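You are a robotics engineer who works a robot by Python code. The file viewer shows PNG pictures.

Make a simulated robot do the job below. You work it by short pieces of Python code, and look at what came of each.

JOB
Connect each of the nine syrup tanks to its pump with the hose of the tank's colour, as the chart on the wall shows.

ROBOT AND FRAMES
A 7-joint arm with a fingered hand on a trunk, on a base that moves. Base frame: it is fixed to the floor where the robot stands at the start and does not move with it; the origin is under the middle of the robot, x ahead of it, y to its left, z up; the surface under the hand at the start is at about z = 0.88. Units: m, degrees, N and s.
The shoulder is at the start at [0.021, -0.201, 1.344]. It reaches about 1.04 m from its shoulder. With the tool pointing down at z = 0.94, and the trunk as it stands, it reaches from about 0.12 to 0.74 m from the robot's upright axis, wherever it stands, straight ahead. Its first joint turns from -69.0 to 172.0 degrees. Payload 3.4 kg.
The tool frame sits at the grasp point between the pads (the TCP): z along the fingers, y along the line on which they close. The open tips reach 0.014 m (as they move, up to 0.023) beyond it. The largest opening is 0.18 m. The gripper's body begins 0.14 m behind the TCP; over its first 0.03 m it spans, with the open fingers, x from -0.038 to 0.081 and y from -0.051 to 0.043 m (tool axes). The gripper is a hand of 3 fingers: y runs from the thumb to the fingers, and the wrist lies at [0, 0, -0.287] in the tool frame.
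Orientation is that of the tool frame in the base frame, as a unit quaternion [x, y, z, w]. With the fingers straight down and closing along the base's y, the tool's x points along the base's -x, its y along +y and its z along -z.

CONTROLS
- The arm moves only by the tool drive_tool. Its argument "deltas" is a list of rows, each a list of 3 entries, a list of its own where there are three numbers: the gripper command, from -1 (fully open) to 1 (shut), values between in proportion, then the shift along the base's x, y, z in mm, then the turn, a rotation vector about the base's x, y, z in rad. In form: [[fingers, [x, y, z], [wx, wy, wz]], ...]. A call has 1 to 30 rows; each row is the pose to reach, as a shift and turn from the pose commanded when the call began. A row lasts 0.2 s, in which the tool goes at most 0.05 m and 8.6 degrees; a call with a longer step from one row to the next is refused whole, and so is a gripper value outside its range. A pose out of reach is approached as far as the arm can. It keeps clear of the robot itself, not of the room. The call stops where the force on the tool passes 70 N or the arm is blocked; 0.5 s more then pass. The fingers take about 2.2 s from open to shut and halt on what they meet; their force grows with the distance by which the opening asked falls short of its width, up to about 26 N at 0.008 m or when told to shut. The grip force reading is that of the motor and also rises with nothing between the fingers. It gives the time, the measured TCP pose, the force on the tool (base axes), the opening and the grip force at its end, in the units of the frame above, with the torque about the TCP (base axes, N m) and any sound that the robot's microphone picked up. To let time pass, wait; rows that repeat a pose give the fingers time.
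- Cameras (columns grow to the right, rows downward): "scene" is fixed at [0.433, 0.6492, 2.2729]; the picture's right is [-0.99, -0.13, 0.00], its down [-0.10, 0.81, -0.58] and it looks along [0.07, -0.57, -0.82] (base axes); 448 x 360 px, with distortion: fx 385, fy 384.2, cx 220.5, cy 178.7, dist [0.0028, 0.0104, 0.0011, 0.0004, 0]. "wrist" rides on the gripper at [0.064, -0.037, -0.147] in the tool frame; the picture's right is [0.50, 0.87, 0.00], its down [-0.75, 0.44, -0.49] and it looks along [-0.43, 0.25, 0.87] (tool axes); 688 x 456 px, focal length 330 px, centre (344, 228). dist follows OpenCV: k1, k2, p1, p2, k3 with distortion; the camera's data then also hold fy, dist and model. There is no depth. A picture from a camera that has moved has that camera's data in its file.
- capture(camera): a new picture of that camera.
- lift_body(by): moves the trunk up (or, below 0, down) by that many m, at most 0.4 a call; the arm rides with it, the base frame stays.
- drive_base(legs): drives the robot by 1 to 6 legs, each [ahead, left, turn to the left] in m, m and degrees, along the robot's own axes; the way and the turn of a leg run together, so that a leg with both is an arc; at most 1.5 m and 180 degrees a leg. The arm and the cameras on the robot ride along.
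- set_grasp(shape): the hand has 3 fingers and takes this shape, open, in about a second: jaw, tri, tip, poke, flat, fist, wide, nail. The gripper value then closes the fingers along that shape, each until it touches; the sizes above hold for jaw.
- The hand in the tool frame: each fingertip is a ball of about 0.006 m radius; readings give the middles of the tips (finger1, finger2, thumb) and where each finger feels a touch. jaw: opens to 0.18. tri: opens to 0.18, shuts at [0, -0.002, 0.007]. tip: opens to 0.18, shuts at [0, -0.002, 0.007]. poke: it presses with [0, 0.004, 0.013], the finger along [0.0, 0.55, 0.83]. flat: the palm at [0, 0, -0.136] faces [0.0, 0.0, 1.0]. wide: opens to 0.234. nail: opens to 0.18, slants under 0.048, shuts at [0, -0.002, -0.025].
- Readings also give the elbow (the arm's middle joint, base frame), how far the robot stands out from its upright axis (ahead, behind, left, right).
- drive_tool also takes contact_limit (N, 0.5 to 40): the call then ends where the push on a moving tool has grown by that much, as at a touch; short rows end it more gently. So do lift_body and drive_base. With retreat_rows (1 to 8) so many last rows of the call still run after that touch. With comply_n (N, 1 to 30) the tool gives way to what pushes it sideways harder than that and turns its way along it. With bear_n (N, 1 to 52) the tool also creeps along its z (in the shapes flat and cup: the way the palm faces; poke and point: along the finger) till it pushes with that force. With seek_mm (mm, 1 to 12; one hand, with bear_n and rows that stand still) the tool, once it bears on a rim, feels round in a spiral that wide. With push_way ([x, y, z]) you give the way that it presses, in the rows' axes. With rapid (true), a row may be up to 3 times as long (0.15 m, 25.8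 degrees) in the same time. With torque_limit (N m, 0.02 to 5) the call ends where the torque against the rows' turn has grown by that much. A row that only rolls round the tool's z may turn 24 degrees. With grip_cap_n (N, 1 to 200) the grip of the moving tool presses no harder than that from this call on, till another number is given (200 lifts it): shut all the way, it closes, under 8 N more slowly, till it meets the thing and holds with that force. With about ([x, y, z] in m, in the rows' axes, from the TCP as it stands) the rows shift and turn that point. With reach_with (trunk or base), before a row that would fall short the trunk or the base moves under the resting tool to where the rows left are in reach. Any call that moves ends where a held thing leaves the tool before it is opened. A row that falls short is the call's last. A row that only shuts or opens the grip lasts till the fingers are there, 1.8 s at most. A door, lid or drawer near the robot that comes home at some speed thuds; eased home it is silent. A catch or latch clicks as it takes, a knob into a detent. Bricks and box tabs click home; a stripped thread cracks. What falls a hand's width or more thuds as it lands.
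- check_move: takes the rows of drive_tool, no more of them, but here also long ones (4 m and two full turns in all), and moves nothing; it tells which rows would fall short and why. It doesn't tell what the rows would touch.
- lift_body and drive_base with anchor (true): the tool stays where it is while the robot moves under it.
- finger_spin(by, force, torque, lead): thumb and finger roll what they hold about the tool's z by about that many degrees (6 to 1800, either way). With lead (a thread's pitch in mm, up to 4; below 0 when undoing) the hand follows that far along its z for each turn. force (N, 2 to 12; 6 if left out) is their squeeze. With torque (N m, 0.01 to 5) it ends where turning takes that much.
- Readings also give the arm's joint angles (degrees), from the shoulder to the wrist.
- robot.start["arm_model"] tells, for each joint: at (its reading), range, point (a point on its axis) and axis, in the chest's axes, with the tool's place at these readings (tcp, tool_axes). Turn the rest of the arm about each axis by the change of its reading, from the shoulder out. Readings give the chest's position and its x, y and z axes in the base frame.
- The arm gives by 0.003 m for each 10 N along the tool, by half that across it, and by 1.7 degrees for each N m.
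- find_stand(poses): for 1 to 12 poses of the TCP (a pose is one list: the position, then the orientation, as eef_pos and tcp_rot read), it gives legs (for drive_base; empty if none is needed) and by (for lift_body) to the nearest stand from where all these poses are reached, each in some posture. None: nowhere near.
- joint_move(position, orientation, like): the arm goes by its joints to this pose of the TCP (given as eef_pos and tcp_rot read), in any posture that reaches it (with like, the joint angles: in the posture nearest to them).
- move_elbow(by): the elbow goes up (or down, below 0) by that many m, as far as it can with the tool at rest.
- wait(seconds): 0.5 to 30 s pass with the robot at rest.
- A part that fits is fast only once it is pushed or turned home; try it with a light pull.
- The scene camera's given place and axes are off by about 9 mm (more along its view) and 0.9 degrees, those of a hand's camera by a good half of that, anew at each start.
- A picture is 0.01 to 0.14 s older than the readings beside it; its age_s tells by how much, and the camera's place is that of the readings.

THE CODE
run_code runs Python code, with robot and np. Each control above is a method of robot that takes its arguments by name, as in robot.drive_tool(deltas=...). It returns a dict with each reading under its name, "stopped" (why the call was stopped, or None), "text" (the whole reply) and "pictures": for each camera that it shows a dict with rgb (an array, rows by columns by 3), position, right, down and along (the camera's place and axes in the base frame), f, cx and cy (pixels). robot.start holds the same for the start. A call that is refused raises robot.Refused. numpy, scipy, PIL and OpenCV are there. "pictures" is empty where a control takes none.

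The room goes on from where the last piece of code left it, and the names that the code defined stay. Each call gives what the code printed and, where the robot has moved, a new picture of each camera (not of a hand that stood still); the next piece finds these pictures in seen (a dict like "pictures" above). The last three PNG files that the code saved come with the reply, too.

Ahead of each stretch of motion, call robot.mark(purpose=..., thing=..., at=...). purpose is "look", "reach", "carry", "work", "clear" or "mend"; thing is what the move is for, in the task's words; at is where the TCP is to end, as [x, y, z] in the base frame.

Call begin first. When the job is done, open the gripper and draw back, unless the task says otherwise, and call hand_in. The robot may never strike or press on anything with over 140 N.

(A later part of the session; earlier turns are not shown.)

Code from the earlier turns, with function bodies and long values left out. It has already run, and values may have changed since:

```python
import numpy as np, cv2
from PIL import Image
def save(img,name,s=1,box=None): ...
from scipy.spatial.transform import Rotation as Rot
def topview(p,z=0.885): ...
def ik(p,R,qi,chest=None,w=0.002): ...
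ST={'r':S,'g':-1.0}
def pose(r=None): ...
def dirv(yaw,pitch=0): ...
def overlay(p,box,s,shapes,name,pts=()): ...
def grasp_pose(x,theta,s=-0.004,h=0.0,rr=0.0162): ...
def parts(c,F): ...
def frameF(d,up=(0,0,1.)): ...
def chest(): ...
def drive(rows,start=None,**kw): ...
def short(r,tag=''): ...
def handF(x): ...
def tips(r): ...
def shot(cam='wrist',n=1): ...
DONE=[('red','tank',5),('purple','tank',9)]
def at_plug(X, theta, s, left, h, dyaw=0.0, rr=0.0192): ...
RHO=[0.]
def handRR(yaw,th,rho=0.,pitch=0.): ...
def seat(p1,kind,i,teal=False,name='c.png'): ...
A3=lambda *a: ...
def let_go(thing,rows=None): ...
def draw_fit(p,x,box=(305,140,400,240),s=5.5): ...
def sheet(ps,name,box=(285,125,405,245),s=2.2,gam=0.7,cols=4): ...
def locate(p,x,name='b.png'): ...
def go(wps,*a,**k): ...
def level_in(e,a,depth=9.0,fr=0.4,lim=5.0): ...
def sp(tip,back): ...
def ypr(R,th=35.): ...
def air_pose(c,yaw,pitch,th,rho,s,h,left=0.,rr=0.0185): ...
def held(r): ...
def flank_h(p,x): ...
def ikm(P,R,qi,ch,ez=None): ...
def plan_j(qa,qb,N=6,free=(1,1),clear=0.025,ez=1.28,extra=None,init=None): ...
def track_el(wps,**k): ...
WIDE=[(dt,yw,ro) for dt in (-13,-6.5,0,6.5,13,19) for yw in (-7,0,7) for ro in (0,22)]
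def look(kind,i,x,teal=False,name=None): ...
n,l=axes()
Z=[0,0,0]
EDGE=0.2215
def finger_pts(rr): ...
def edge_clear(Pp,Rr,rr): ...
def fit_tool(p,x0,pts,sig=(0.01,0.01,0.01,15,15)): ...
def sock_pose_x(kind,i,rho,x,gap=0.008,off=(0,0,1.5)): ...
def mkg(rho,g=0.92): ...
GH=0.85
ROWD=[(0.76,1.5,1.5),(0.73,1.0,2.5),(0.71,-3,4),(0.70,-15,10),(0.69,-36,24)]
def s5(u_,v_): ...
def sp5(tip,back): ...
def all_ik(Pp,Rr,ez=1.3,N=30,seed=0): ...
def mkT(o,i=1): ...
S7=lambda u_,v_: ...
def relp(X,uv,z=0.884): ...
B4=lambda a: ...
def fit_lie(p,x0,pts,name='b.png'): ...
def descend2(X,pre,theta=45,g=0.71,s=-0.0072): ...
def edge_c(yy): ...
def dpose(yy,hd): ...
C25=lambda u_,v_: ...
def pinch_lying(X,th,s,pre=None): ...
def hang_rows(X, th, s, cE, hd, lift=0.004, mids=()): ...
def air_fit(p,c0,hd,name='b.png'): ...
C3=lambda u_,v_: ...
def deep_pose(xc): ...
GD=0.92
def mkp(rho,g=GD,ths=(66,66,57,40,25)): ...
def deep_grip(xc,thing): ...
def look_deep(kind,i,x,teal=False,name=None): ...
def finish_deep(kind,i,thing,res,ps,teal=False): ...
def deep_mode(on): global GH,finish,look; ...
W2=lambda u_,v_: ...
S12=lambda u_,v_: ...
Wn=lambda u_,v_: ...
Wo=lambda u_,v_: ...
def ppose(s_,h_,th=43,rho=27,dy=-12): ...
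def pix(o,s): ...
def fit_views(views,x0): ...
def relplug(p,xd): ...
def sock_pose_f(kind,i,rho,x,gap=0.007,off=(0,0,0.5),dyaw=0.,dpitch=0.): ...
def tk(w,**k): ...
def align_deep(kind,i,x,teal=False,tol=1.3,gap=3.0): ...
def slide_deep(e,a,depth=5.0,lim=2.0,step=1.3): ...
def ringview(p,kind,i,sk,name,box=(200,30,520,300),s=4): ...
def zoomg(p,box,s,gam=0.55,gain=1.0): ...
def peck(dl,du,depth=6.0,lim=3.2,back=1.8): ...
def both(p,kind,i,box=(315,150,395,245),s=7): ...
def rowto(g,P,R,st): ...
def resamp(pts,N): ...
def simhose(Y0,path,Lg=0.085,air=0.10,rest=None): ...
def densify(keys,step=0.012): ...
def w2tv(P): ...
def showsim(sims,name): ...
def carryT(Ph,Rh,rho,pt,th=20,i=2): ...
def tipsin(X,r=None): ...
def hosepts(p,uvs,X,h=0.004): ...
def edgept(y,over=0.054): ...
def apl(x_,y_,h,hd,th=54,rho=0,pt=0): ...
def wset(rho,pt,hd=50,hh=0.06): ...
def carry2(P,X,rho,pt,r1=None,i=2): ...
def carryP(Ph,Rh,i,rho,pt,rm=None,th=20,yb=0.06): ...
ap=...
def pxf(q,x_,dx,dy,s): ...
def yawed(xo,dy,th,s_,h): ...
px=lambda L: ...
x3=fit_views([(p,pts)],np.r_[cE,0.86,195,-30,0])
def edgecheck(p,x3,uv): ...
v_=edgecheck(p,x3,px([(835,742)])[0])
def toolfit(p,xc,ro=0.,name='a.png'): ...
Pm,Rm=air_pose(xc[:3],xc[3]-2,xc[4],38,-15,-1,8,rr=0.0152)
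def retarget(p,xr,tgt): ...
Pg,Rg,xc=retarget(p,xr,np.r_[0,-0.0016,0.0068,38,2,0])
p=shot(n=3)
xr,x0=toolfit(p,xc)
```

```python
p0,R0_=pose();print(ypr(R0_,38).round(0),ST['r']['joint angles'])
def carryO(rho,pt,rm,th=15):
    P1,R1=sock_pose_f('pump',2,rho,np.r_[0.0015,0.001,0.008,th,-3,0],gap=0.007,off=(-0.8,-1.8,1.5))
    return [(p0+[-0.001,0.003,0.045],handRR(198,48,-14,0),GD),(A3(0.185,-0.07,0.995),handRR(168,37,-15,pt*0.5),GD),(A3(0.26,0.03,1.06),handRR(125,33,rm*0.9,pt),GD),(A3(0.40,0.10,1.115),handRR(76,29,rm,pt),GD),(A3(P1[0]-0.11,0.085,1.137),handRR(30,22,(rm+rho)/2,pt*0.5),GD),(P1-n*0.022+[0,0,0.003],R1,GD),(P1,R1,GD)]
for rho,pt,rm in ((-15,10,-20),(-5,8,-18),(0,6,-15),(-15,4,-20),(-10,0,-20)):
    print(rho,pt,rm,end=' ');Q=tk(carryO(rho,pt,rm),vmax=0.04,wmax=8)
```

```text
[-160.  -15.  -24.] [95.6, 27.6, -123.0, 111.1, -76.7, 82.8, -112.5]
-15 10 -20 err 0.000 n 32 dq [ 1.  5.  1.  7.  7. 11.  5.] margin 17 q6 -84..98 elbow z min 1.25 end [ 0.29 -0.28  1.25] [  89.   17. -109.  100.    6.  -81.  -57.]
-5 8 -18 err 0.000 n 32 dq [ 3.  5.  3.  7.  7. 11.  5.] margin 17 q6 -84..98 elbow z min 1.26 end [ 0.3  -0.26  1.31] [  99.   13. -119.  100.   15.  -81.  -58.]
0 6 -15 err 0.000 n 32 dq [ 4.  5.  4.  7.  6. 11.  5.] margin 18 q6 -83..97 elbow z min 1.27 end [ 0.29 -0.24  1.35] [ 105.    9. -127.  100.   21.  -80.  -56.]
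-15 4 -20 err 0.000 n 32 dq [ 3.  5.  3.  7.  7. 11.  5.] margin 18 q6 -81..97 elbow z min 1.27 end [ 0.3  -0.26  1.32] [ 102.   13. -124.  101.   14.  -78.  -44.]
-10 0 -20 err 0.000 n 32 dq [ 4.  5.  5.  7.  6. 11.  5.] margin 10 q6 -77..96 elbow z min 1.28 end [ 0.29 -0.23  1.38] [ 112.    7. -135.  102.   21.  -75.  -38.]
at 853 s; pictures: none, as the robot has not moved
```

```python
def even(r,tol=4.0):
    tp=np.array(r['fingertips'])*1000;return abs(tp[0,1]-tp[1,1])<tol
def deep_insert(i,thing,x=None,teal=False):
    res,ps=align_deep('pump',i,x,teal,tol=1.9)
    if res is None: return False,None,ps
    sk,x,e,a=res;robot.mark(purpose='work',thing=thing,at=(pose()[0]+n*0.018).tolist())
    r,dep=slide_deep(e,a,depth=6.5,lim=3.0,step=1.6);p,sk,x,e,a=look('pump',i,x,teal);ps.append(p)
    if not(dep>2 and e[0]>2.5 and np.hypot(*e[1:])<3.2): print('not in');return False,(sk,x,e,a),ps
    for k in range(2):
        if abs(a[1]-1)>(4,6)[k] or abs(a[0]+1)>(4,6)[k] or e[0]<5:
            r=level_in(e,np.array([np.clip(a[0]+1,-9,9)-1,np.clip(a[1]-1,-9,5)+1]),depth=8.8,fr=0.35,lim=4.5);p,sk,x,e,a=look('pump',i,x,teal);ps.append(p)
    if not even(r): print('uneven grip');return False,(sk,x,e,a),ps
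    ok,x=finish_deep('pump',i,thing,(sk,x,e,a),ps,teal);return ok,(sk,x,e,a),ps
deep_mode(True);BIAS=np.array([-0.2,1.0]);RHO[0]=-15;w=carryO(-15,6,-20)
d=(-R0_[:,0]*0.3+[0,0,-0.6]).tolist()
r=drive([[0.77,d,Z],[0.85,d,Z],[GD,d,Z],[GD,d,Z]],grip_cap_n=16);short(r,'close');tips(r)
p=shot();x=fit_wide(p,np.r_[0.001,0.001,0.008,30,0,0],False,hyp=WIDE,span=10,sy=4);p['x']=x;fh=flank_h(p,x);print((x[:3]*1000).round(1),x[3:].round(1),p['fit'],fh)
ps=[p];ok=False
if held(r) and even(r,3.5) and fh[0]<0.8:
    robot.mark(purpose='carry',thing='orange hose plug to pump 2',at=(w[-1][0]+n*0.02).tolist())
    r=go(w,vmax=0.045,wmax=8.5);tips(r);print(r['joint angles'],r['elbow'])
    if not r['stopped']: ok,res,ps2=deep_insert(2,'orange hose plug into pump 2');ps+=ps2
print(ok);sheet(ps[-8:],'a.png',cols=min(4,len(ps)),s=3,box=(290,125,410,245))
```

```text
close t 854.8 pos [0.1622, -0.1323, 0.8692] F [-0.7, -0.2, -0.3] w 0.0228 grip 16.2 ['mean force: [0.23, 0.11, 0.18]', 'touch: [[0.0108, 0.0045, 0.005], [-0.0062, 0.0045, 0.0048], [0.0009, -0.0088, 0.0063]]'] 
   tips [[13.0, 7.6, 5.8], [-9.7, 5.1, 4.6], [-0.1, -11.6, 5.6]] D 17.9
[2.5 0.5 8.2] [28.3  0.1 -8.2] (185, 0.36) (np.float64(-1.773046106394204), np.float64(-4.828741779281317))
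go t 861.5 pos [0.6537, 0.0626, 1.121] F [-0.3, 0.6, 0.3] w 0.0221 grip 15.8 ['touch: [[0.009, 0.0061, 0.0045], [-0.006, 0.0048, 0.0044], [0.0007, -0.0072, 0.0059]]'] 
   tips [[12.0, 7.8, 5.2], [-8.9, 5.3, 5.4], [0.1, -11.5, 5.4]] D 18.1
[100.2, 14.1, -121.5, 101.9, 12.7, -78.8, -46.0] [0.2953, -0.2666, 1.3177]
look t 861.5 x [2.3 1.1 9.6] [18.4 -1.4 27.9] err [-5.8  0.3 -0.3] [1.9 3. ] sock [-0.7 -1.5  0.5] (26, 40) (176, 0.46) touch [[-6.3, -6.9, -3.1], [-6.3, 8.1, -1.9], [-1.0, 1.5, 9.1]]
shift t 863.2 pos [0.6556, 0.0614, 1.1237] F [-1.0, 0.9, -0.4] w 0.022 grip 15.8 ['touch: [[0.0089, 0.0058, 0.0052], [-0.0056, 0.0054, 0.0046], [0.0009, -0.0085, 0.0058]]'] 
look t 863.2 x [2.5 0.9 9.1] [ 15.9  -1.9 -17.2] err [-3.4 -1.6  0.3] [0.9 0.5] sock [-0.6 -2.3  1.2] (22, 44) (180, 0.48) touch [[-4.9, -6.6, -3.6], [-5.8, 7.9, -3.1], [-0.6, 1.6, 9.9]]
slide t 865.5 pos [0.6649, 0.0599, 1.1249] F [-2.2, 0.1, -0.9] w 0.022 grip 15.9 ['touch: [[0.0104, 0.0061, 0.0051], [-0.0067, 0.0047, 0.0057], [0.0009, -0.0082, 0.0065]]'] 
   tips [[12.0, 7.8, 5.2], [-8.9, 5.3, 5.4], [-0.5, -12.0, 5.0]] D 18.6
   travel depth 6.0
look t 865.5 x [2.3 0.8 9.4] [13.1 -2.2 21.2] err [ 5.5  0.2 -0.2] [ 0.7 -2.3] sock [-0.6 -2.2  1.3] (16, 47) (155, 0.51) touch [[-5.1, -8.3, -4.1], [-4.8, 8.9, -2.9], [-0.8, 1.4, 9.5]]
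press t 867.5 pos [0.6775, 0.0608, 1.125] F [-16.8, -0.5, -2.4] w 0.023 grip 26.4 ['touch: [[0.0088, 0.0077, 0.0042], [-0.0051, 0.006, 0.0038], [0.0005, -0.0067, 0.0041]]', 'heard: snap'] 
   tips [[12.1, 8.8, 4.4], [-8.8, 7.2, 4.5], [0.2, -8.1, 3.2]] D 16.1
pull t 868.5 pos [0.6766, 0.0608, 1.1229] F [5.6, 0.9, 0.5] w 0.0227 grip 26.3 ['touch: [[0.0088, 0.0058, 0.0039], [-0.0062, 0.0035, 0.0044], [0.0004, -0.0069, 0.0054]]'] 
look t 868.5 x [ 2.4  1.1 10.3] [ 17.3  -2.7 -11.9] err [17.1  0.8 -0. ] [0.  2.2] sock [-0.5 -2.  -0. ] (10, 48) (153, 0.5) touch [[-7.2, -6.7, -2.6], [-6.8, 8.3, -0.6], [-2.4, 1.9, 9.1]]
   pull 5.4 N, depth 17.1
True
at 869 s; pictures: scene, wrist, a.png
```

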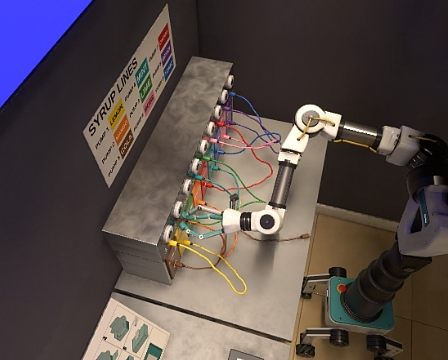

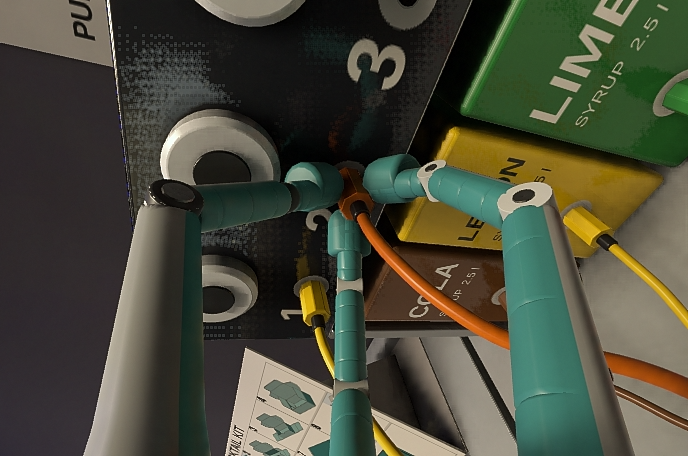

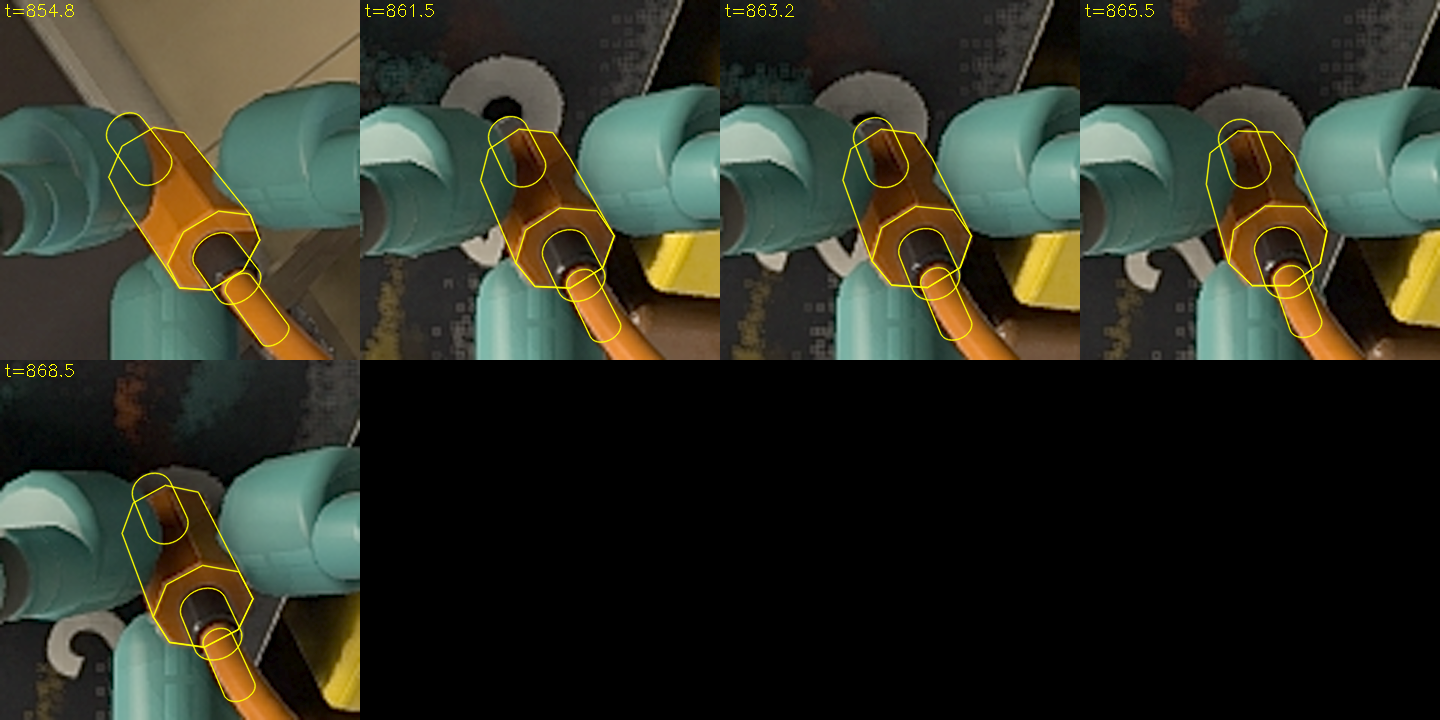

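```python
p1=let_go('orange hose in pump 2',ROWD);DONE.append(('orange','pump',2));seat(p1,'pump',2);print(ST['r']['joint angles'])
pS=shot('scene',4);tv=topview(pS);save(tv,'a.png',1.25,box=(350,230,1450,850))
Image.fromarray(zoomg(pS,(160,160,330,300),7,0.85)).save('b.png')
```

```text
let go t 870.5 pos [0.6356, 0.0598, 1.1438] F [-0.5, -0.2, 0.1] w 0.0288 grip 0.2 [] 
[101.1, 15.1, -119.6, 105.7, 14.0, -82.0, -47.3]
at 871 s; pictures: scene, wrist, c.png, a.png, b.png
```

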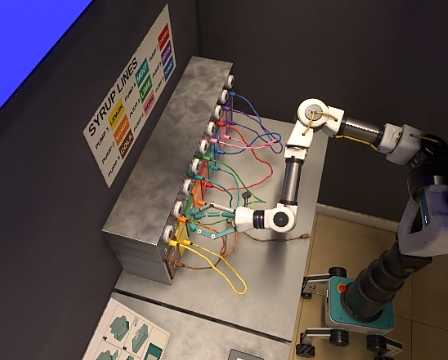

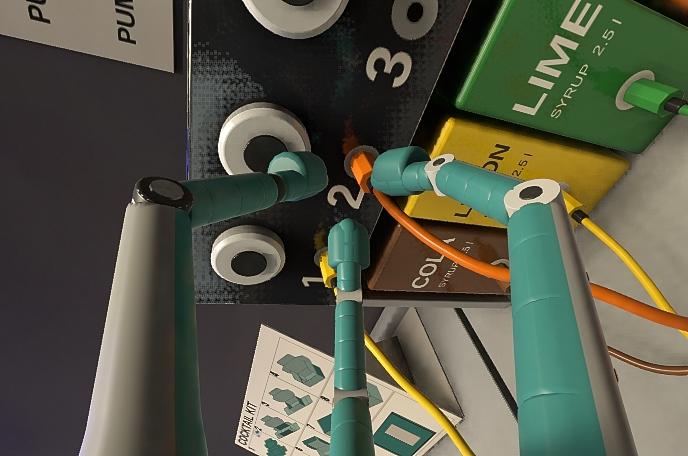

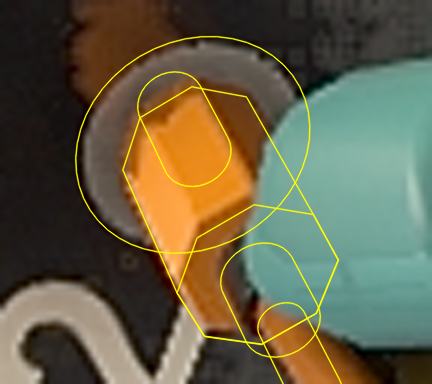

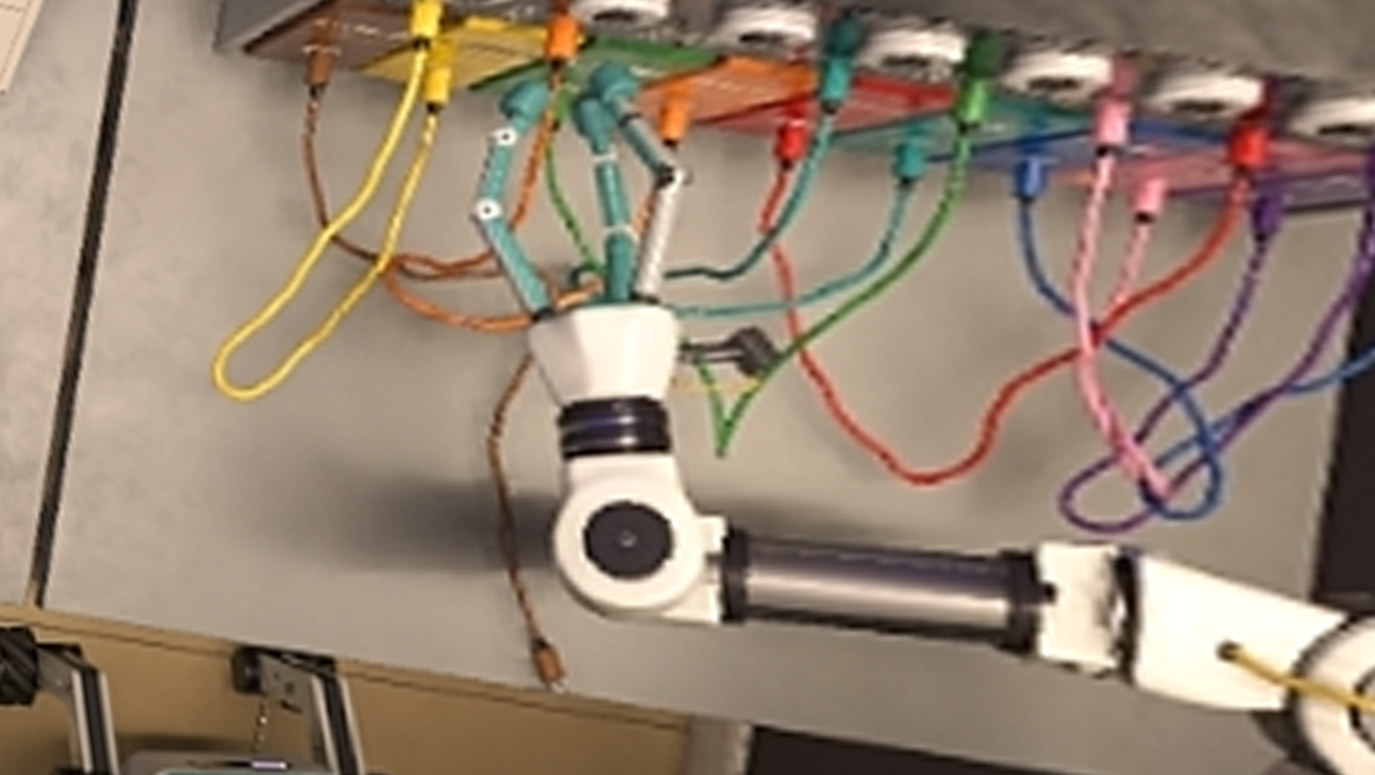

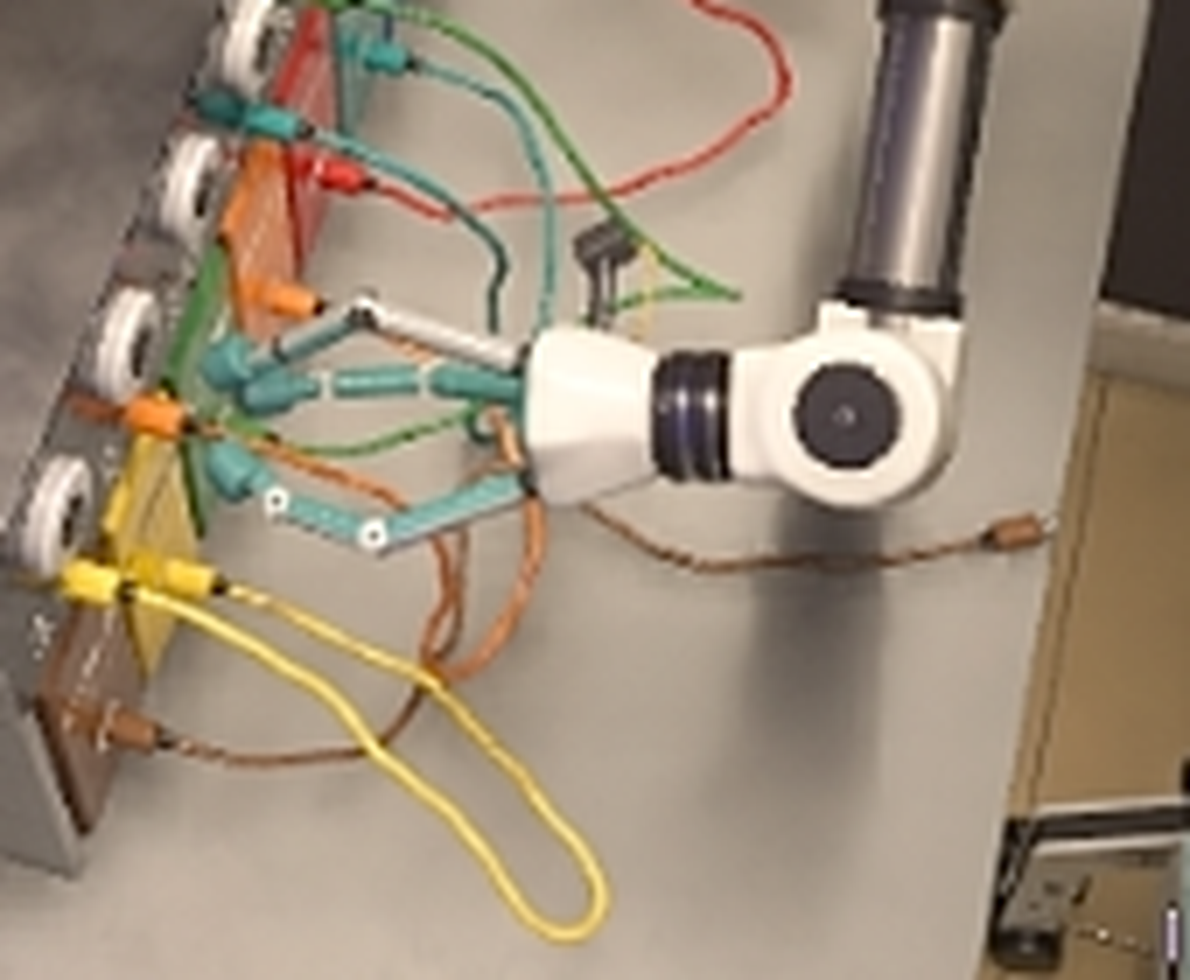

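```python
ch=chest();XBr=sp((558,692),(537,641));print(XBr,(XBr[:2]@n[:2]-EDGE)*1000)
cE=edgept(0.015,0.057);Ph,Rh=deep_pose(np.r_[cE,0.863,188,-26])
def carryB(Ph,Rh,rho,pt,rm,th=16,yb=0.0,zz=0.):
    P1,R1=sock_pose_f('pump',3,rho,np.r_[0.002,0.001,0.009,th,-2,0],gap=0.007,off=(-0.7,-1.9,1.5));hd=ypr(Rh)[0]%360;y0=Ph[1]
    return [(Ph+[-0.001,-0.003,0.045],handRR(hd+4,48,0,0),GD),(A3(0.20,y0-0.04,1.0+zz),handRR(hd+32,40,rm*0.35,pt*0.5),GD),(A3(0.28,-0.075-yb,1.07+zz),handRR(258,35,rm*0.8,pt),GD),(A3(0.40,-0.10-yb,1.125+zz*0.6),handRR(295,30,rm,pt),GD),(A3(P1[0]-0.11,-0.06-yb*0.4,1.145),handRR(328,23,(rm+rho)/2,pt*0.5),GD),(P1-n*0.022+[0,0,0.003],R1,GD),(P1,R1,GD)]
for ez in (1.24,1.30):
  q0,m_,el=ikm(Ph,Rh,np.array([95,20,-120,115,115,-60,95.]),ch,ez=ez);print('normal',q0.round(0),round(m_),el.round(2))
  for rho,pt,rm in ((0,0,0),(0,-15,0),(15,-15,15),(25,-10,30),(35,-15,45),(0,-25,10),(15,0,30)):
    print('  ',rho,pt,rm,end=' ');Q=tk(carryB(Ph,Rh,rho,pt,rm),start=(Ph,Rh),q=q0,vmax=0.045,wmax=8.5)
```

```text
[  0.2409  -0.0529 202.1085] 24.30464792887557
normal [  87.   21. -106.  121.  106.  -78.   85.] 23 [ 0.29 -0.31  1.24]
   0 0 0 err 0.000 n 24 dq [ 6.  3.  5.  7. 12.  8.  9.] margin 0 q6 -115..-72 elbow z min 1.24 end [ 0.26 -0.26  1.44] [ 120.   11. -146.  111.   22.  -72.  -39.]
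   0 -15 0 err 0.000 n 24 dq [ 4.  2.  5.  7. 12.  7. 10.] margin 0 q6 -115..-76 elbow z min 1.24 end [ 0.27 -0.29  1.4 ] [ 113.   17. -137.  110.   19.  -76.  -48.]
   15 -15 15 err 0.000 n 25 dq [ 5.  2.  5.  7. 12.  7. 11.] margin 0 q6 -115..-78 elbow z min 1.24 end [ 0.27 -0.26  1.41] [ 115.   12. -139.  109.   25.  -78.  -60.]
   25 -10 30 err 0.000 n 26 dq [ 5.  3.  5.  7. 12.  7. 12.] margin 0 q6 -115..-78 elbow z min 1.24 end [ 0.27 -0.23  1.43] [ 119.    7. -144.  108.   31.  -78.  -65.]
   35 -15 45 err 0.000 n 28 dq [ 5.  4.  5.  7. 12.  7. 12.] margin 0 q6 -115..-78 elbow z min 1.24 end [ 0.27 -0.2   1.44] [ 119.    3. -145.  107.   34.  -79.  -72.]
   0 -25 10 err 0.000 n 26 dq [ 4.  2.  5.  7. 12.  7. 10.] margin 0 q6 -115..-78 elbow z min 1.24 end [ 0.28 -0.31  1.37] [ 108.   20. -131.  110.   16.  -78.  -54.]
   15 0 30 err 0.000 n 26 dq [ 7.  4.  7.  7. 13.  7. 12.] margin 0 q6 -115..-73 elbow z min 1.24 end [ 0.26 -0.22  1.45] [ 121.    6. -147.  110.   29.  -73.  -52.]
normal [  97.   17. -116.  120.  112.  -67.   82.] 24 [ 0.29 -0.28  1.3 ]
   0 0 0 err 0.000 n 24 dq [ 5.  3.  4.  7. 12.  9.  9.] margin 0 q6 -115..-67 elbow z min 1.29 end [ 0.26 -0.26  1.44] [ 120.   11. -146.  111.   22.  -72.  -39.]
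   0 -15 0 err 0.000 n 24 dq [ 3.  2.  5.  7. 12.  9. 10.] margin 0 q6 -115..-67 elbow z min 1.29 end [ 0.27 -0.29  1.4 ] [ 113.   17. -137.  110.   19.  -76.  -48.]
   15 -15 15 err 0.000 n 25 dq [ 4.  2.  5.  7. 12.  9. 10.] margin 0 q6 -115..-67 elbow z min 1.29 end [ 0.27 -0.26  1.41] [ 115.   12. -139.  109.   25.  -78.  -60.]
   25 -10 30 err 0.000 n 26 dq [ 5.  3.  5.  7. 12.  9. 12.] margin 0 q6 -115..-67 elbow z min 1.29 end [ 0.27 -0.23  1.43] [ 119.    7. -144.  108.   31.  -78.  -65.]
   35 -15 45 err 0.000 n 28 dq [ 4.  4.  5.  7. 12.  9. 12.] margin 0 q6 -115..-67 elbow z min 1.29 end [ 0.27 -0.2   1.44] [ 119.    3. -145.  107.   34.  -79.  -72.]
   0 -25 10 err 0.000 n 26 dq [ 2.  2.  5.  7. 12.  9. 10.] margin 0 q6 -115..-67 elbow z min 1.29 end [ 0.28 -0.31  1.37] [ 108.   20. -131.  110.   16.  -78.  -54.]
   15 0 30 err 0.000 n 26 dq [ 6.  4.  6.  7. 13.  9. 12.] margin 0 q6 -115..-67 elbow z min 1.29 end [ 0.26 -0.22  1.45] [ 121.    6. -147.  110.   29.  -73.  -52.]
at 871 s; pictures: none, as the robot has not moved
```

```python
def carryB(Ph,Rh,rho,rm,th1,z1,y1,th=16):
    P1,R1=sock_pose_f('pump',3,rho,np.r_[0.002,0.001,0.009,th,-2,0],gap=0.007,off=(-0.7,-1.9,1.5));hd=ypr(Rh)[0]%360;y0=Ph[1]
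    return [(Ph+[-0.001,-0.004,0.04],handRR(hd+5,54,0,0),GD),(A3(0.20,y0*0.5+y1*0.5,z1-0.035),handRR(hd+36,th1+3,rm*0.4),GD),(A3(0.27,y1,z1),handRR(262,th1,rm*0.85),GD),(A3(0.38,y1-0.01,z1*0.55+0.5),handRR(297,th1-4,rm),GD),(A3(0.48,y1*0.7-0.01,1.125),handRR(323,th1*0.5+12,(rm+rho)/2),GD),(A3(P1[0]-0.08,-0.035,1.14),handRR(342,23,rho),GD),(P1-n*0.022+[0,0,0.003],R1,GD),(P1,R1,GD)]
q0,m_,el=ikm(Ph,Rh,np.array([95,20,-120,115,115,-60,95.]),ch,ez=1.3)
for rho,rm,th1,z1,y1 in ((0,0,45,0.99,-0.12),(0,0,52,0.99,-0.12),(0,0,50,1.0,-0.18),(0,-15,45,0.99,-0.14),(0,20,45,0.99,-0.14),(0,0,58,1.0,-0.12),(-10,-25,42,1.0,-0.14)):
    print('  ',rho,rm,th1,z1,y1,end=' ');Q=tk(carryB(Ph,Rh,rho,rm,th1,z1,y1),start=(Ph,Rh),q=q0,vmax=0.045,wmax=8.5)
q0f,m_,el=ikm(Ph,Rh,np.array([90,30,-120,112,-70,75,-120.]),ch,ez=1.28)
def carryC(Ph,Rh,rho,pt,rm,th=16):
    P1,R1=sock_pose_f('pump',3,rho,np.r_[0.002,0.001,0.009,th,-2,0],gap=0.007,off=(-0.7,-1.9,1.5));hd=ypr(Rh)[0]%360;y0=Ph[1]
    return [(Ph+[-0.001,0.0,0.045],handRR(hd-4,48,0,0),GD),(A3(0.21,y0,1.0),handRR(hd-30,37,rm*0.4,pt*0.5),GD),(A3(0.29,0.01,1.08),handRR(115,33,rm*0.9,pt),GD),(A3(0.41,0.005,1.135),handRR(68,29,rm,pt),GD),(A3(P1[0]-0.11,-0.012,1.145),handRR(24,22,(rm+rho)/2,pt*0.5),GD),(P1-n*0.022+[0,0,0.003],R1,GD),(P1,R1,GD)]
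for rho,pt,rm in ((-10,6,-18),(0,6,-15)): print('CW',end=' ');tk(carryC(Ph,Rh,rho,pt,rm),start=(Ph,Rh),q=q0f,vmax=0.045,wmax=8.5)
```

```text
0 0 45 0.99 -0.12 err 0.000 n 24 dq [ 3.  2.  5.  5. 13.  8.  8.] margin 4 q6 -111..-67 elbow z min 1.30 end [ 0.27 -0.28  1.41] [ 115.   16. -139.  110.   20.  -75.  -46.]
   0 0 52 0.99 -0.12 err 0.000 n 24 dq [ 3.  2.  5.  5. 13.  7.  9.] margin 8 q6 -105..-67 elbow z min 1.30 end [ 0.27 -0.29  1.41] [ 115.   16. -139.  110.   20.  -75.  -46.]
   0 0 50 1.0 -0.18 err 0.000 n 24 dq [ 2.  4.  5.  5. 13.  8.  9.] margin 8 q6 -107..-67 elbow z min 1.30 end [ 0.27 -0.29  1.4 ] [ 114.   17. -138.  110.   19.  -75.  -47.]
   0 -15 45 0.99 -0.14 err 0.000 n 24 dq [ 3.  4.  5.  5. 13.  8. 10.] margin 3 q6 -106..-67 elbow z min 1.30 end [ 0.27 -0.26  1.43] [ 119.   13. -144.  111.   22.  -73.  -41.]
   0 20 45 0.99 -0.14 err 0.000 n 25 dq [ 3.  2.  5.  5. 13.  8.  8.] margin 0 q6 -115..-67 elbow z min 1.30 end [ 0.27 -0.3   1.39] [ 113.   18. -136.  110.   19.  -76.  -49.]
   0 0 58 1.0 -0.12 err 0.000 n 24 dq [ 2.  2.  5.  5. 13.  8.  9.] margin 9 q6 -102..-67 elbow z min 1.30 end [ 0.27 -0.29  1.4 ] [ 114.   17. -138.  110.   19.  -75.  -47.]
   -10 -25 42 1.0 -0.14 err 0.000 n 24 dq [ 4.  3.  5.  6. 14.  8. 11.] margin 0 q6 -108..-67 elbow z min 1.30 end [ 0.26 -0.27  1.44] [ 120.   13. -147.  112.   18.  -70.  -28.]
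CW err 0.000 n 29 dq [ 3.  6.  4.  7.  7. 12.  4.] margin 16 q6 -81..86 elbow z min 1.27 end [ 0.27 -0.34  1.33] [ 103.   25. -125.  110.   10.  -77.  -50.]
CW err 0.000 n 28 dq [ 5.  7.  6.  7.  7. 13.  4.] margin 13 q6 -82..85 elbow z min 1.27 end [ 0.28 -0.31  1.36] [ 108.   21. -130.  110.   16.  -79.  -55.]
at 871 s; pictures: none, as the robot has not moved
```

```python
deep_mode(False);HOSE_L=[(-0.62,0.16),(0.2,0.29)]
p0,R0_=pose();q0=np.array(ST['r']['joint angles'])
Pv,Rv=at_plug(XBr,55,-14,-6,52,-3);qv,m_,el=ikm(Pv,Rv,np.array([92,30,-112,112,105,-88,65.]),ch,ez=1.30);print(Pv.round(3),qv.round(0),round(m_),el.round(2))
Pb=p0-n*0.035+[0,-0.003,0.025];qb=ik(Pb,R0_,q0,ch)[0]
mid=plan_j(qb,qv,N=7,free=(0.5,0.5),clear=0.02,ez=1.31,extra=lambda t,p_,R_:[max(0,0.985-p_[2])*10*(t<0.85)])
w=[(Pb,R0_,0.69)]+[(a_,b_,0.69) for a_,b_,_ in mid]+[(Pv,Rv,0.69)]
Q=track_el(w,vmax=0.045,wmax=8.5);print(len(Q))
```

```text
[ 0.248 -0.043  0.942] [  96.   22. -106.  107.  122.  -91.   62.] 24 [ 0.28 -0.32  1.3 ]
[0.553 0.058 1.164] ypr [-22. -33.   5.] [ 101.   19. -108.  120.   28.  -92.  -34.] clear 0.016 el [ 0.29 -0.3   1.33]
[0.508 0.052 1.148] ypr [-30. -41. -12.] [ 99.  21. -99. 125.  40. -96. -20.] clear 0.019 el [ 0.29 -0.31  1.32]
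[0.465 0.042 1.119] ypr [-40. -43. -27.] [ 98.  22. -94. 127.  54. -99.  -6.] clear 0.020 el [ 0.28 -0.31  1.32]
[0.424 0.028 1.084] ypr [-56. -38. -40.] [ 97.  22. -91. 127.  68. -99.   7.] clear 0.023 el [ 0.28 -0.31  1.32]
[0.382 0.012 1.046] ypr [-81. -24. -47.] [ 97.  22. -91. 124.  82. -99.  21.] clear 0.035 el [ 0.28 -0.32  1.32]
[ 0.338 -0.006  1.009] ypr [-112.   -7.  -45.] [ 97.  22. -94. 120.  95. -97.  35.] clear 0.045 el [ 0.28 -0.31  1.32]
[ 0.294 -0.024  0.975] ypr [-139.    2.  -35.] [ 97.  22. -99. 114. 109. -94.  48.] clear 0.031 el [ 0.28 -0.31  1.31]
err 0.000 dq [2. 1. 4. 5. 6. 4. 6.] margin 0 q2 15..24 elbow z min 1.17 end [ 0.26 -0.33  1.17] wrist-rack 0.284 [  72.   24.  -78.  108.  108. -113.   72.] every row is in reach
24
at 871 s; pictures: scene, wrist
```

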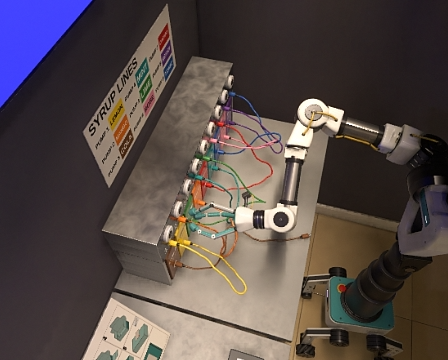

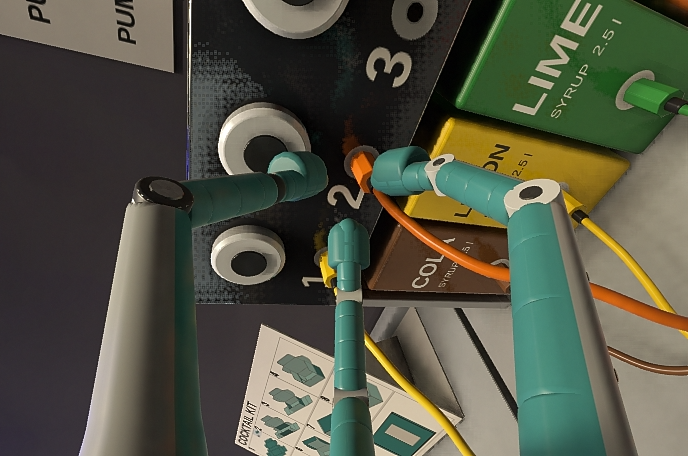

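```python
robot.mark(purpose='reach',thing='brown cola hose plug',at=grasp_pose(XBr,55,s=0)[0].tolist())
r=go(w,vmax=0.045,wmax=8.5);print(r['joint angles'],r['elbow'])
p=shot(n=3);X=locate(p,XBr,'a.png');pS=shot('scene',3);tv=topview(pS);save(tv,'b.png',1.25,box=(350,230,1450,850))
Image.fromarray(zoomg(p,(290,130,470,300),5,0.7)).save('c.png')
```

```text
go t 875.6 pos [0.2475, -0.0433, 0.9426] F [-0.1, 0.0, 0.0] w 0.0292 grip 0.1 [] 
[89.2, 23.3, -97.6, 108.2, 117.5, -97.4, 66.3] [0.2826, -0.323, 1.2644]
plug [  0.2384  -0.0582 202.1402] moved [-2.6 -5.2  0. ] rms 0.34 frac 0.60
at 876 s; pictures: scene, wrist, a.png, b.png, c.png
```

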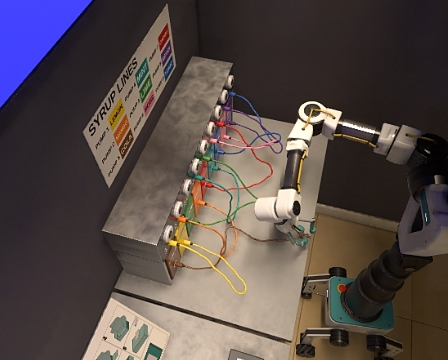

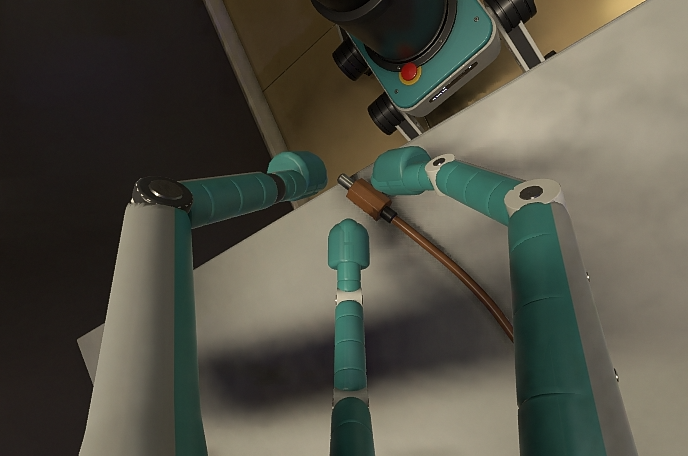

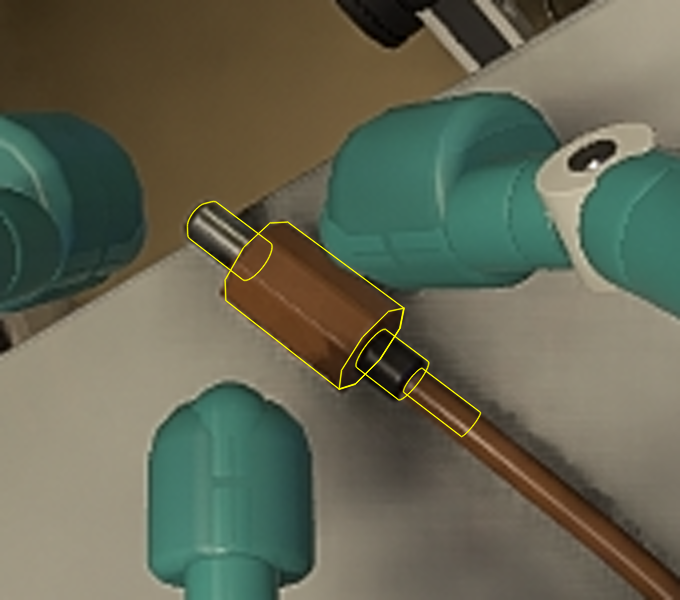

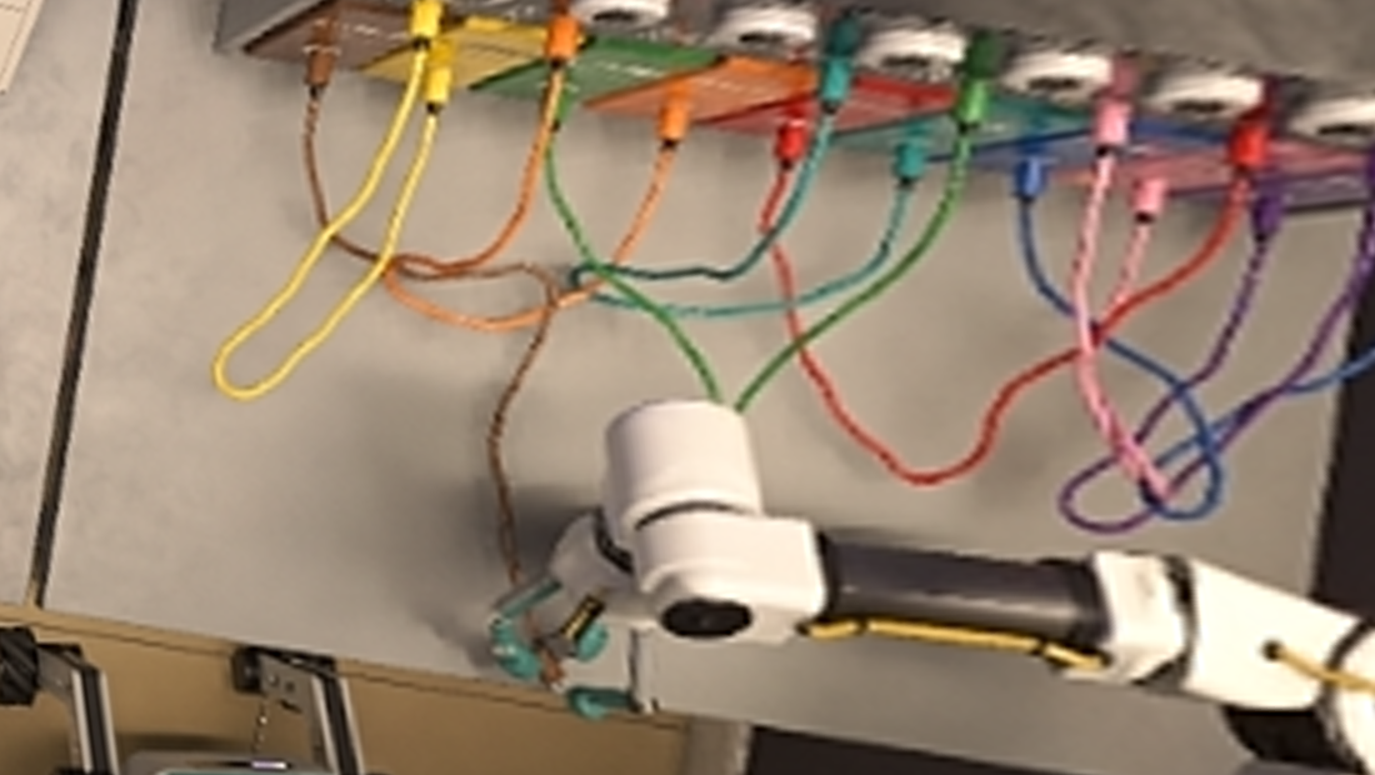

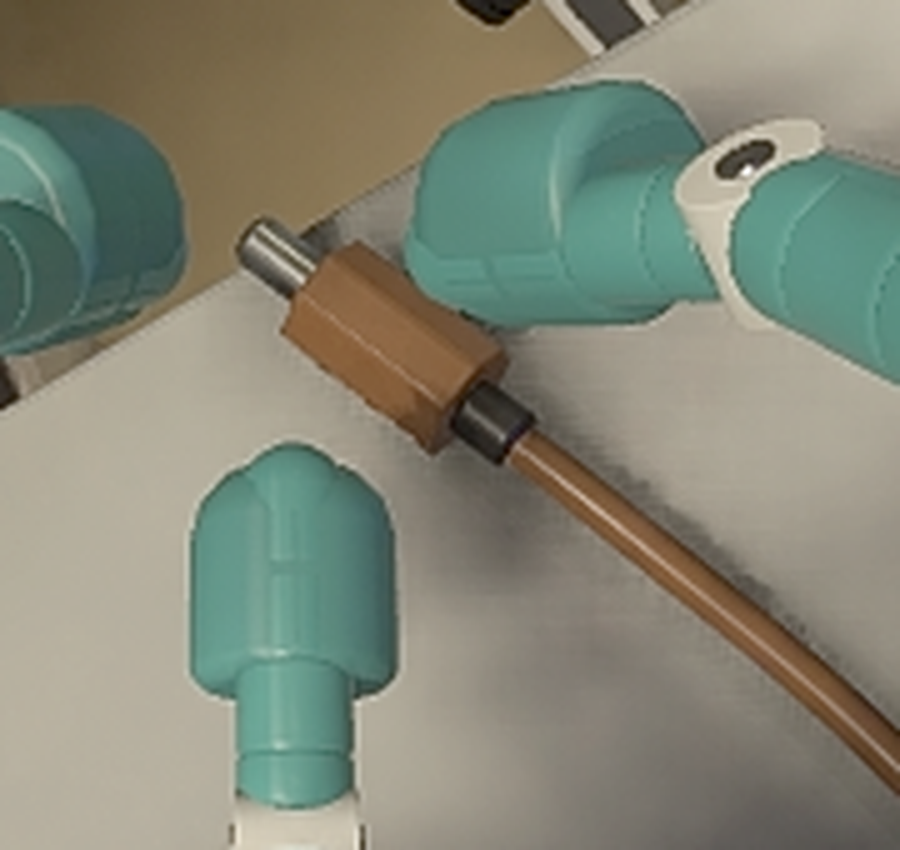

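```python
Xg=np.r_[X[:2],X[2]-3];cE=edgept(0.04,0.059);hd=186
P,R=grasp_pose(Xg,55,s=0.0)
r=pinch_lying(Xg,55,0.0,pre=[(P+[0.003,0.004,0.022],R,0.71)])
if r is not None:
    robot.mark(purpose='carry',thing='brown plug out over the edge, for a deeper grip',at=[cE[0],cE[1],0.885])
    w=hang_rows(Xg,55,0,cE,hd,lift=0.006,mids=[ap(0.222,-0.005,0.012,192,0)])
    w=w[:-1]+[air_pose(np.r_[cE,0.870],hd,-18,48,0,0,0.5,rr=0.0162)+(GH,)]
    r=go(w,vmax=0.022,wmax=5,tag='hang');tips(r)
    if held(r):
        robot.mark(purpose='reach',thing='brown plug, deeper grip',at=(pose()[0]+[0.015,0,-0.012]).tolist())
        r=drive([[0.76,Z,Z],[0.69,Z,Z],[0.69,Z,Z]]);short(r,'open')
p=shot(n=4);Image.fromarray(zoomg(p,(290,130,470,300),5,0.6)).save('a.png');print(ST['r']['joint angles'],ST['r']['elbow'])
```

```text
over t 877.2 pos [0.2355, -0.0591, 0.9019] F [0.2, 1.0, 0.4] w 0.0263 grip 0.0 [] 
touch t 878.5 pos [0.2347, -0.0578, 0.8996] F [0.7, 0.6, 0.9] w 0.026 grip 0.1 ['touch: [[0.0147, 0.0125, 0.0144], [-0.0153, 0.0133, 0.0146], -]'] STOP: stopped in row 4: the force on the tool changed by as much as was asked; the commanded pose now lies on the ro
   tip heights [0.0094, 0.0095, 0.0256]
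close t 879.6 pos [0.2353, -0.0597, 0.8972] F [-0.4, -0.7, 0.3] w 0.0198 grip 11.0 ['mean force: [-0.02, -0.13, 0.07]', 'touch: [[0.0093, 0.0049, 0.005], [-0.0084, 0.005, 0.0047], [-0.0002, -0.0092, 0.0066]]'] 
   tips [[12.3, 5.1, 5.9], [-12.7, 5.8, 6.0], [-0.8, -12.0, 4.3]] D 17.4
hang t 882.6 pos [0.1651, 0.0399, 0.8807] F [0.5, 0.2, -0.5] w 0.0199 grip 10.5 ['touch: [[0.0084, 0.0052, 0.0053], [-0.0089, 0.0063, 0.0054], [-0.0001, -0.0077, 0.0051]]'] 
   tips [[12.3, 5.1, 5.9], [-11.9, 7.0, 6.7], [0.2, -11.0, 4.7]] D 17.1
open t 884.2 pos [0.1645, 0.0378, 0.8806] F [-0.6, 0.6, -0.1] w 0.0269 grip 0.0 ['mean force: [0.05, 0.03, -0.23]'] 
[84.5, 20.4, -102.8, 124.9, 100.0, -77.8, 95.8] [0.2831, -0.3061, 1.2285]
at 885 s; pictures: scene, wrist, a.png
```

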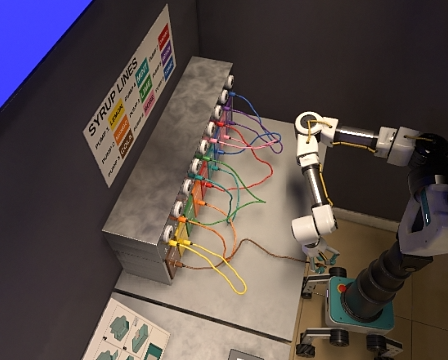

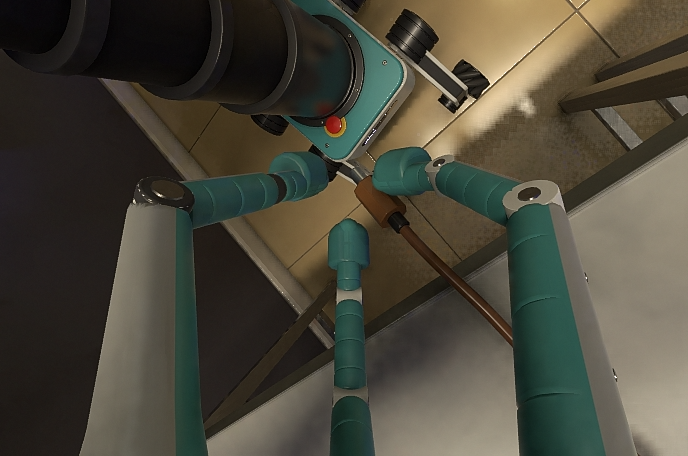

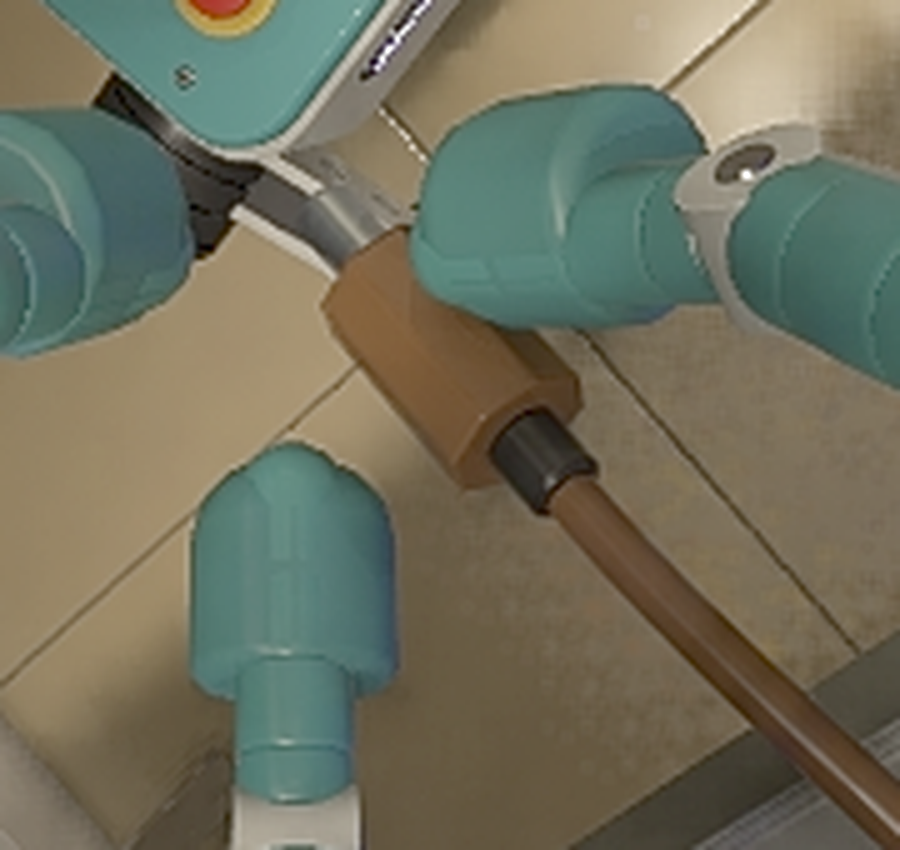

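```python
px=lambda L:[(290+a_/5-0.4,130+b_/5-0.4) for a_,b_ in L]
pts={'body':px([(402,227),(375,240),(345,265),(320,305),(326,323),(390,398),(462,487),(490,488),(540,337),(580,378),(581,408)]),'col':px([(540,405),(598,468),(540,515),(490,455),(570,432),(515,487)]),'pin':px([(308,205),(340,182),(325,245),(380,205)]),'hose':px([(577,545),(615,510)])}
x3=fit_views([(p,pts)],np.r_[cE,0.86,183,-30,0])
v_=edgecheck(p,x3,px([(838,770)])[0])
overlay(p,(290,130,470,300),5,list(parts(x3[:3],frameF(dirv(x3[3],x3[4]))@Rot.from_euler('x',x3[5],degrees=True).as_matrix()).values()),'a.png')
print([(ro,float(round(edge_clear(*air_pose(x3[:3],x3[3]+1,x3[4],37,ro,-5.5,-7.4,rr=0.0152),0.0185),1))) for ro in (-10,-5,0,5)])
print(((pose()[0]+np.array(ST['r']['fingertips'])@pose()[1].T-x3[:3])@frameF(dirv(x3[3],x3[4]))*1000).round(1).tolist())
```

```text
[  0.1753   0.0459   0.8616 181.3215 -28.4715  10.8149] [-0.4 -0.7  0.1  2.   0.8 -0.1  0.6 -0.1 -0.3  0.4 -0.2  0.4 -0.1 -0.6
 -0.1  0.2 -0.2  0.1 -0.2 -0.8  0.5  0.4  0.   0.4]
edge crossing [0.2306 0.0472 0.8818] 0.8
-0.003 overhang 53.8 chord [179.8 -10.8] 0.0365
0 overhang 53.8 chord [181.2 -15.1] 0.0373
0.003 overhang 53.9 chord [182.7 -19.1] 0.0383
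0.006 overhang 53.9 chord [184.1 -22.9] 0.0395
[(-10, 8.3), (-5, 7.3), (0, 4.6), (5, 2.1)]
[[2.4, -10.7, 10.0], [-0.8, 24.3, 8.4], [18.3, 9.8, 33.3]]
at 885 s; pictures: a.png
```

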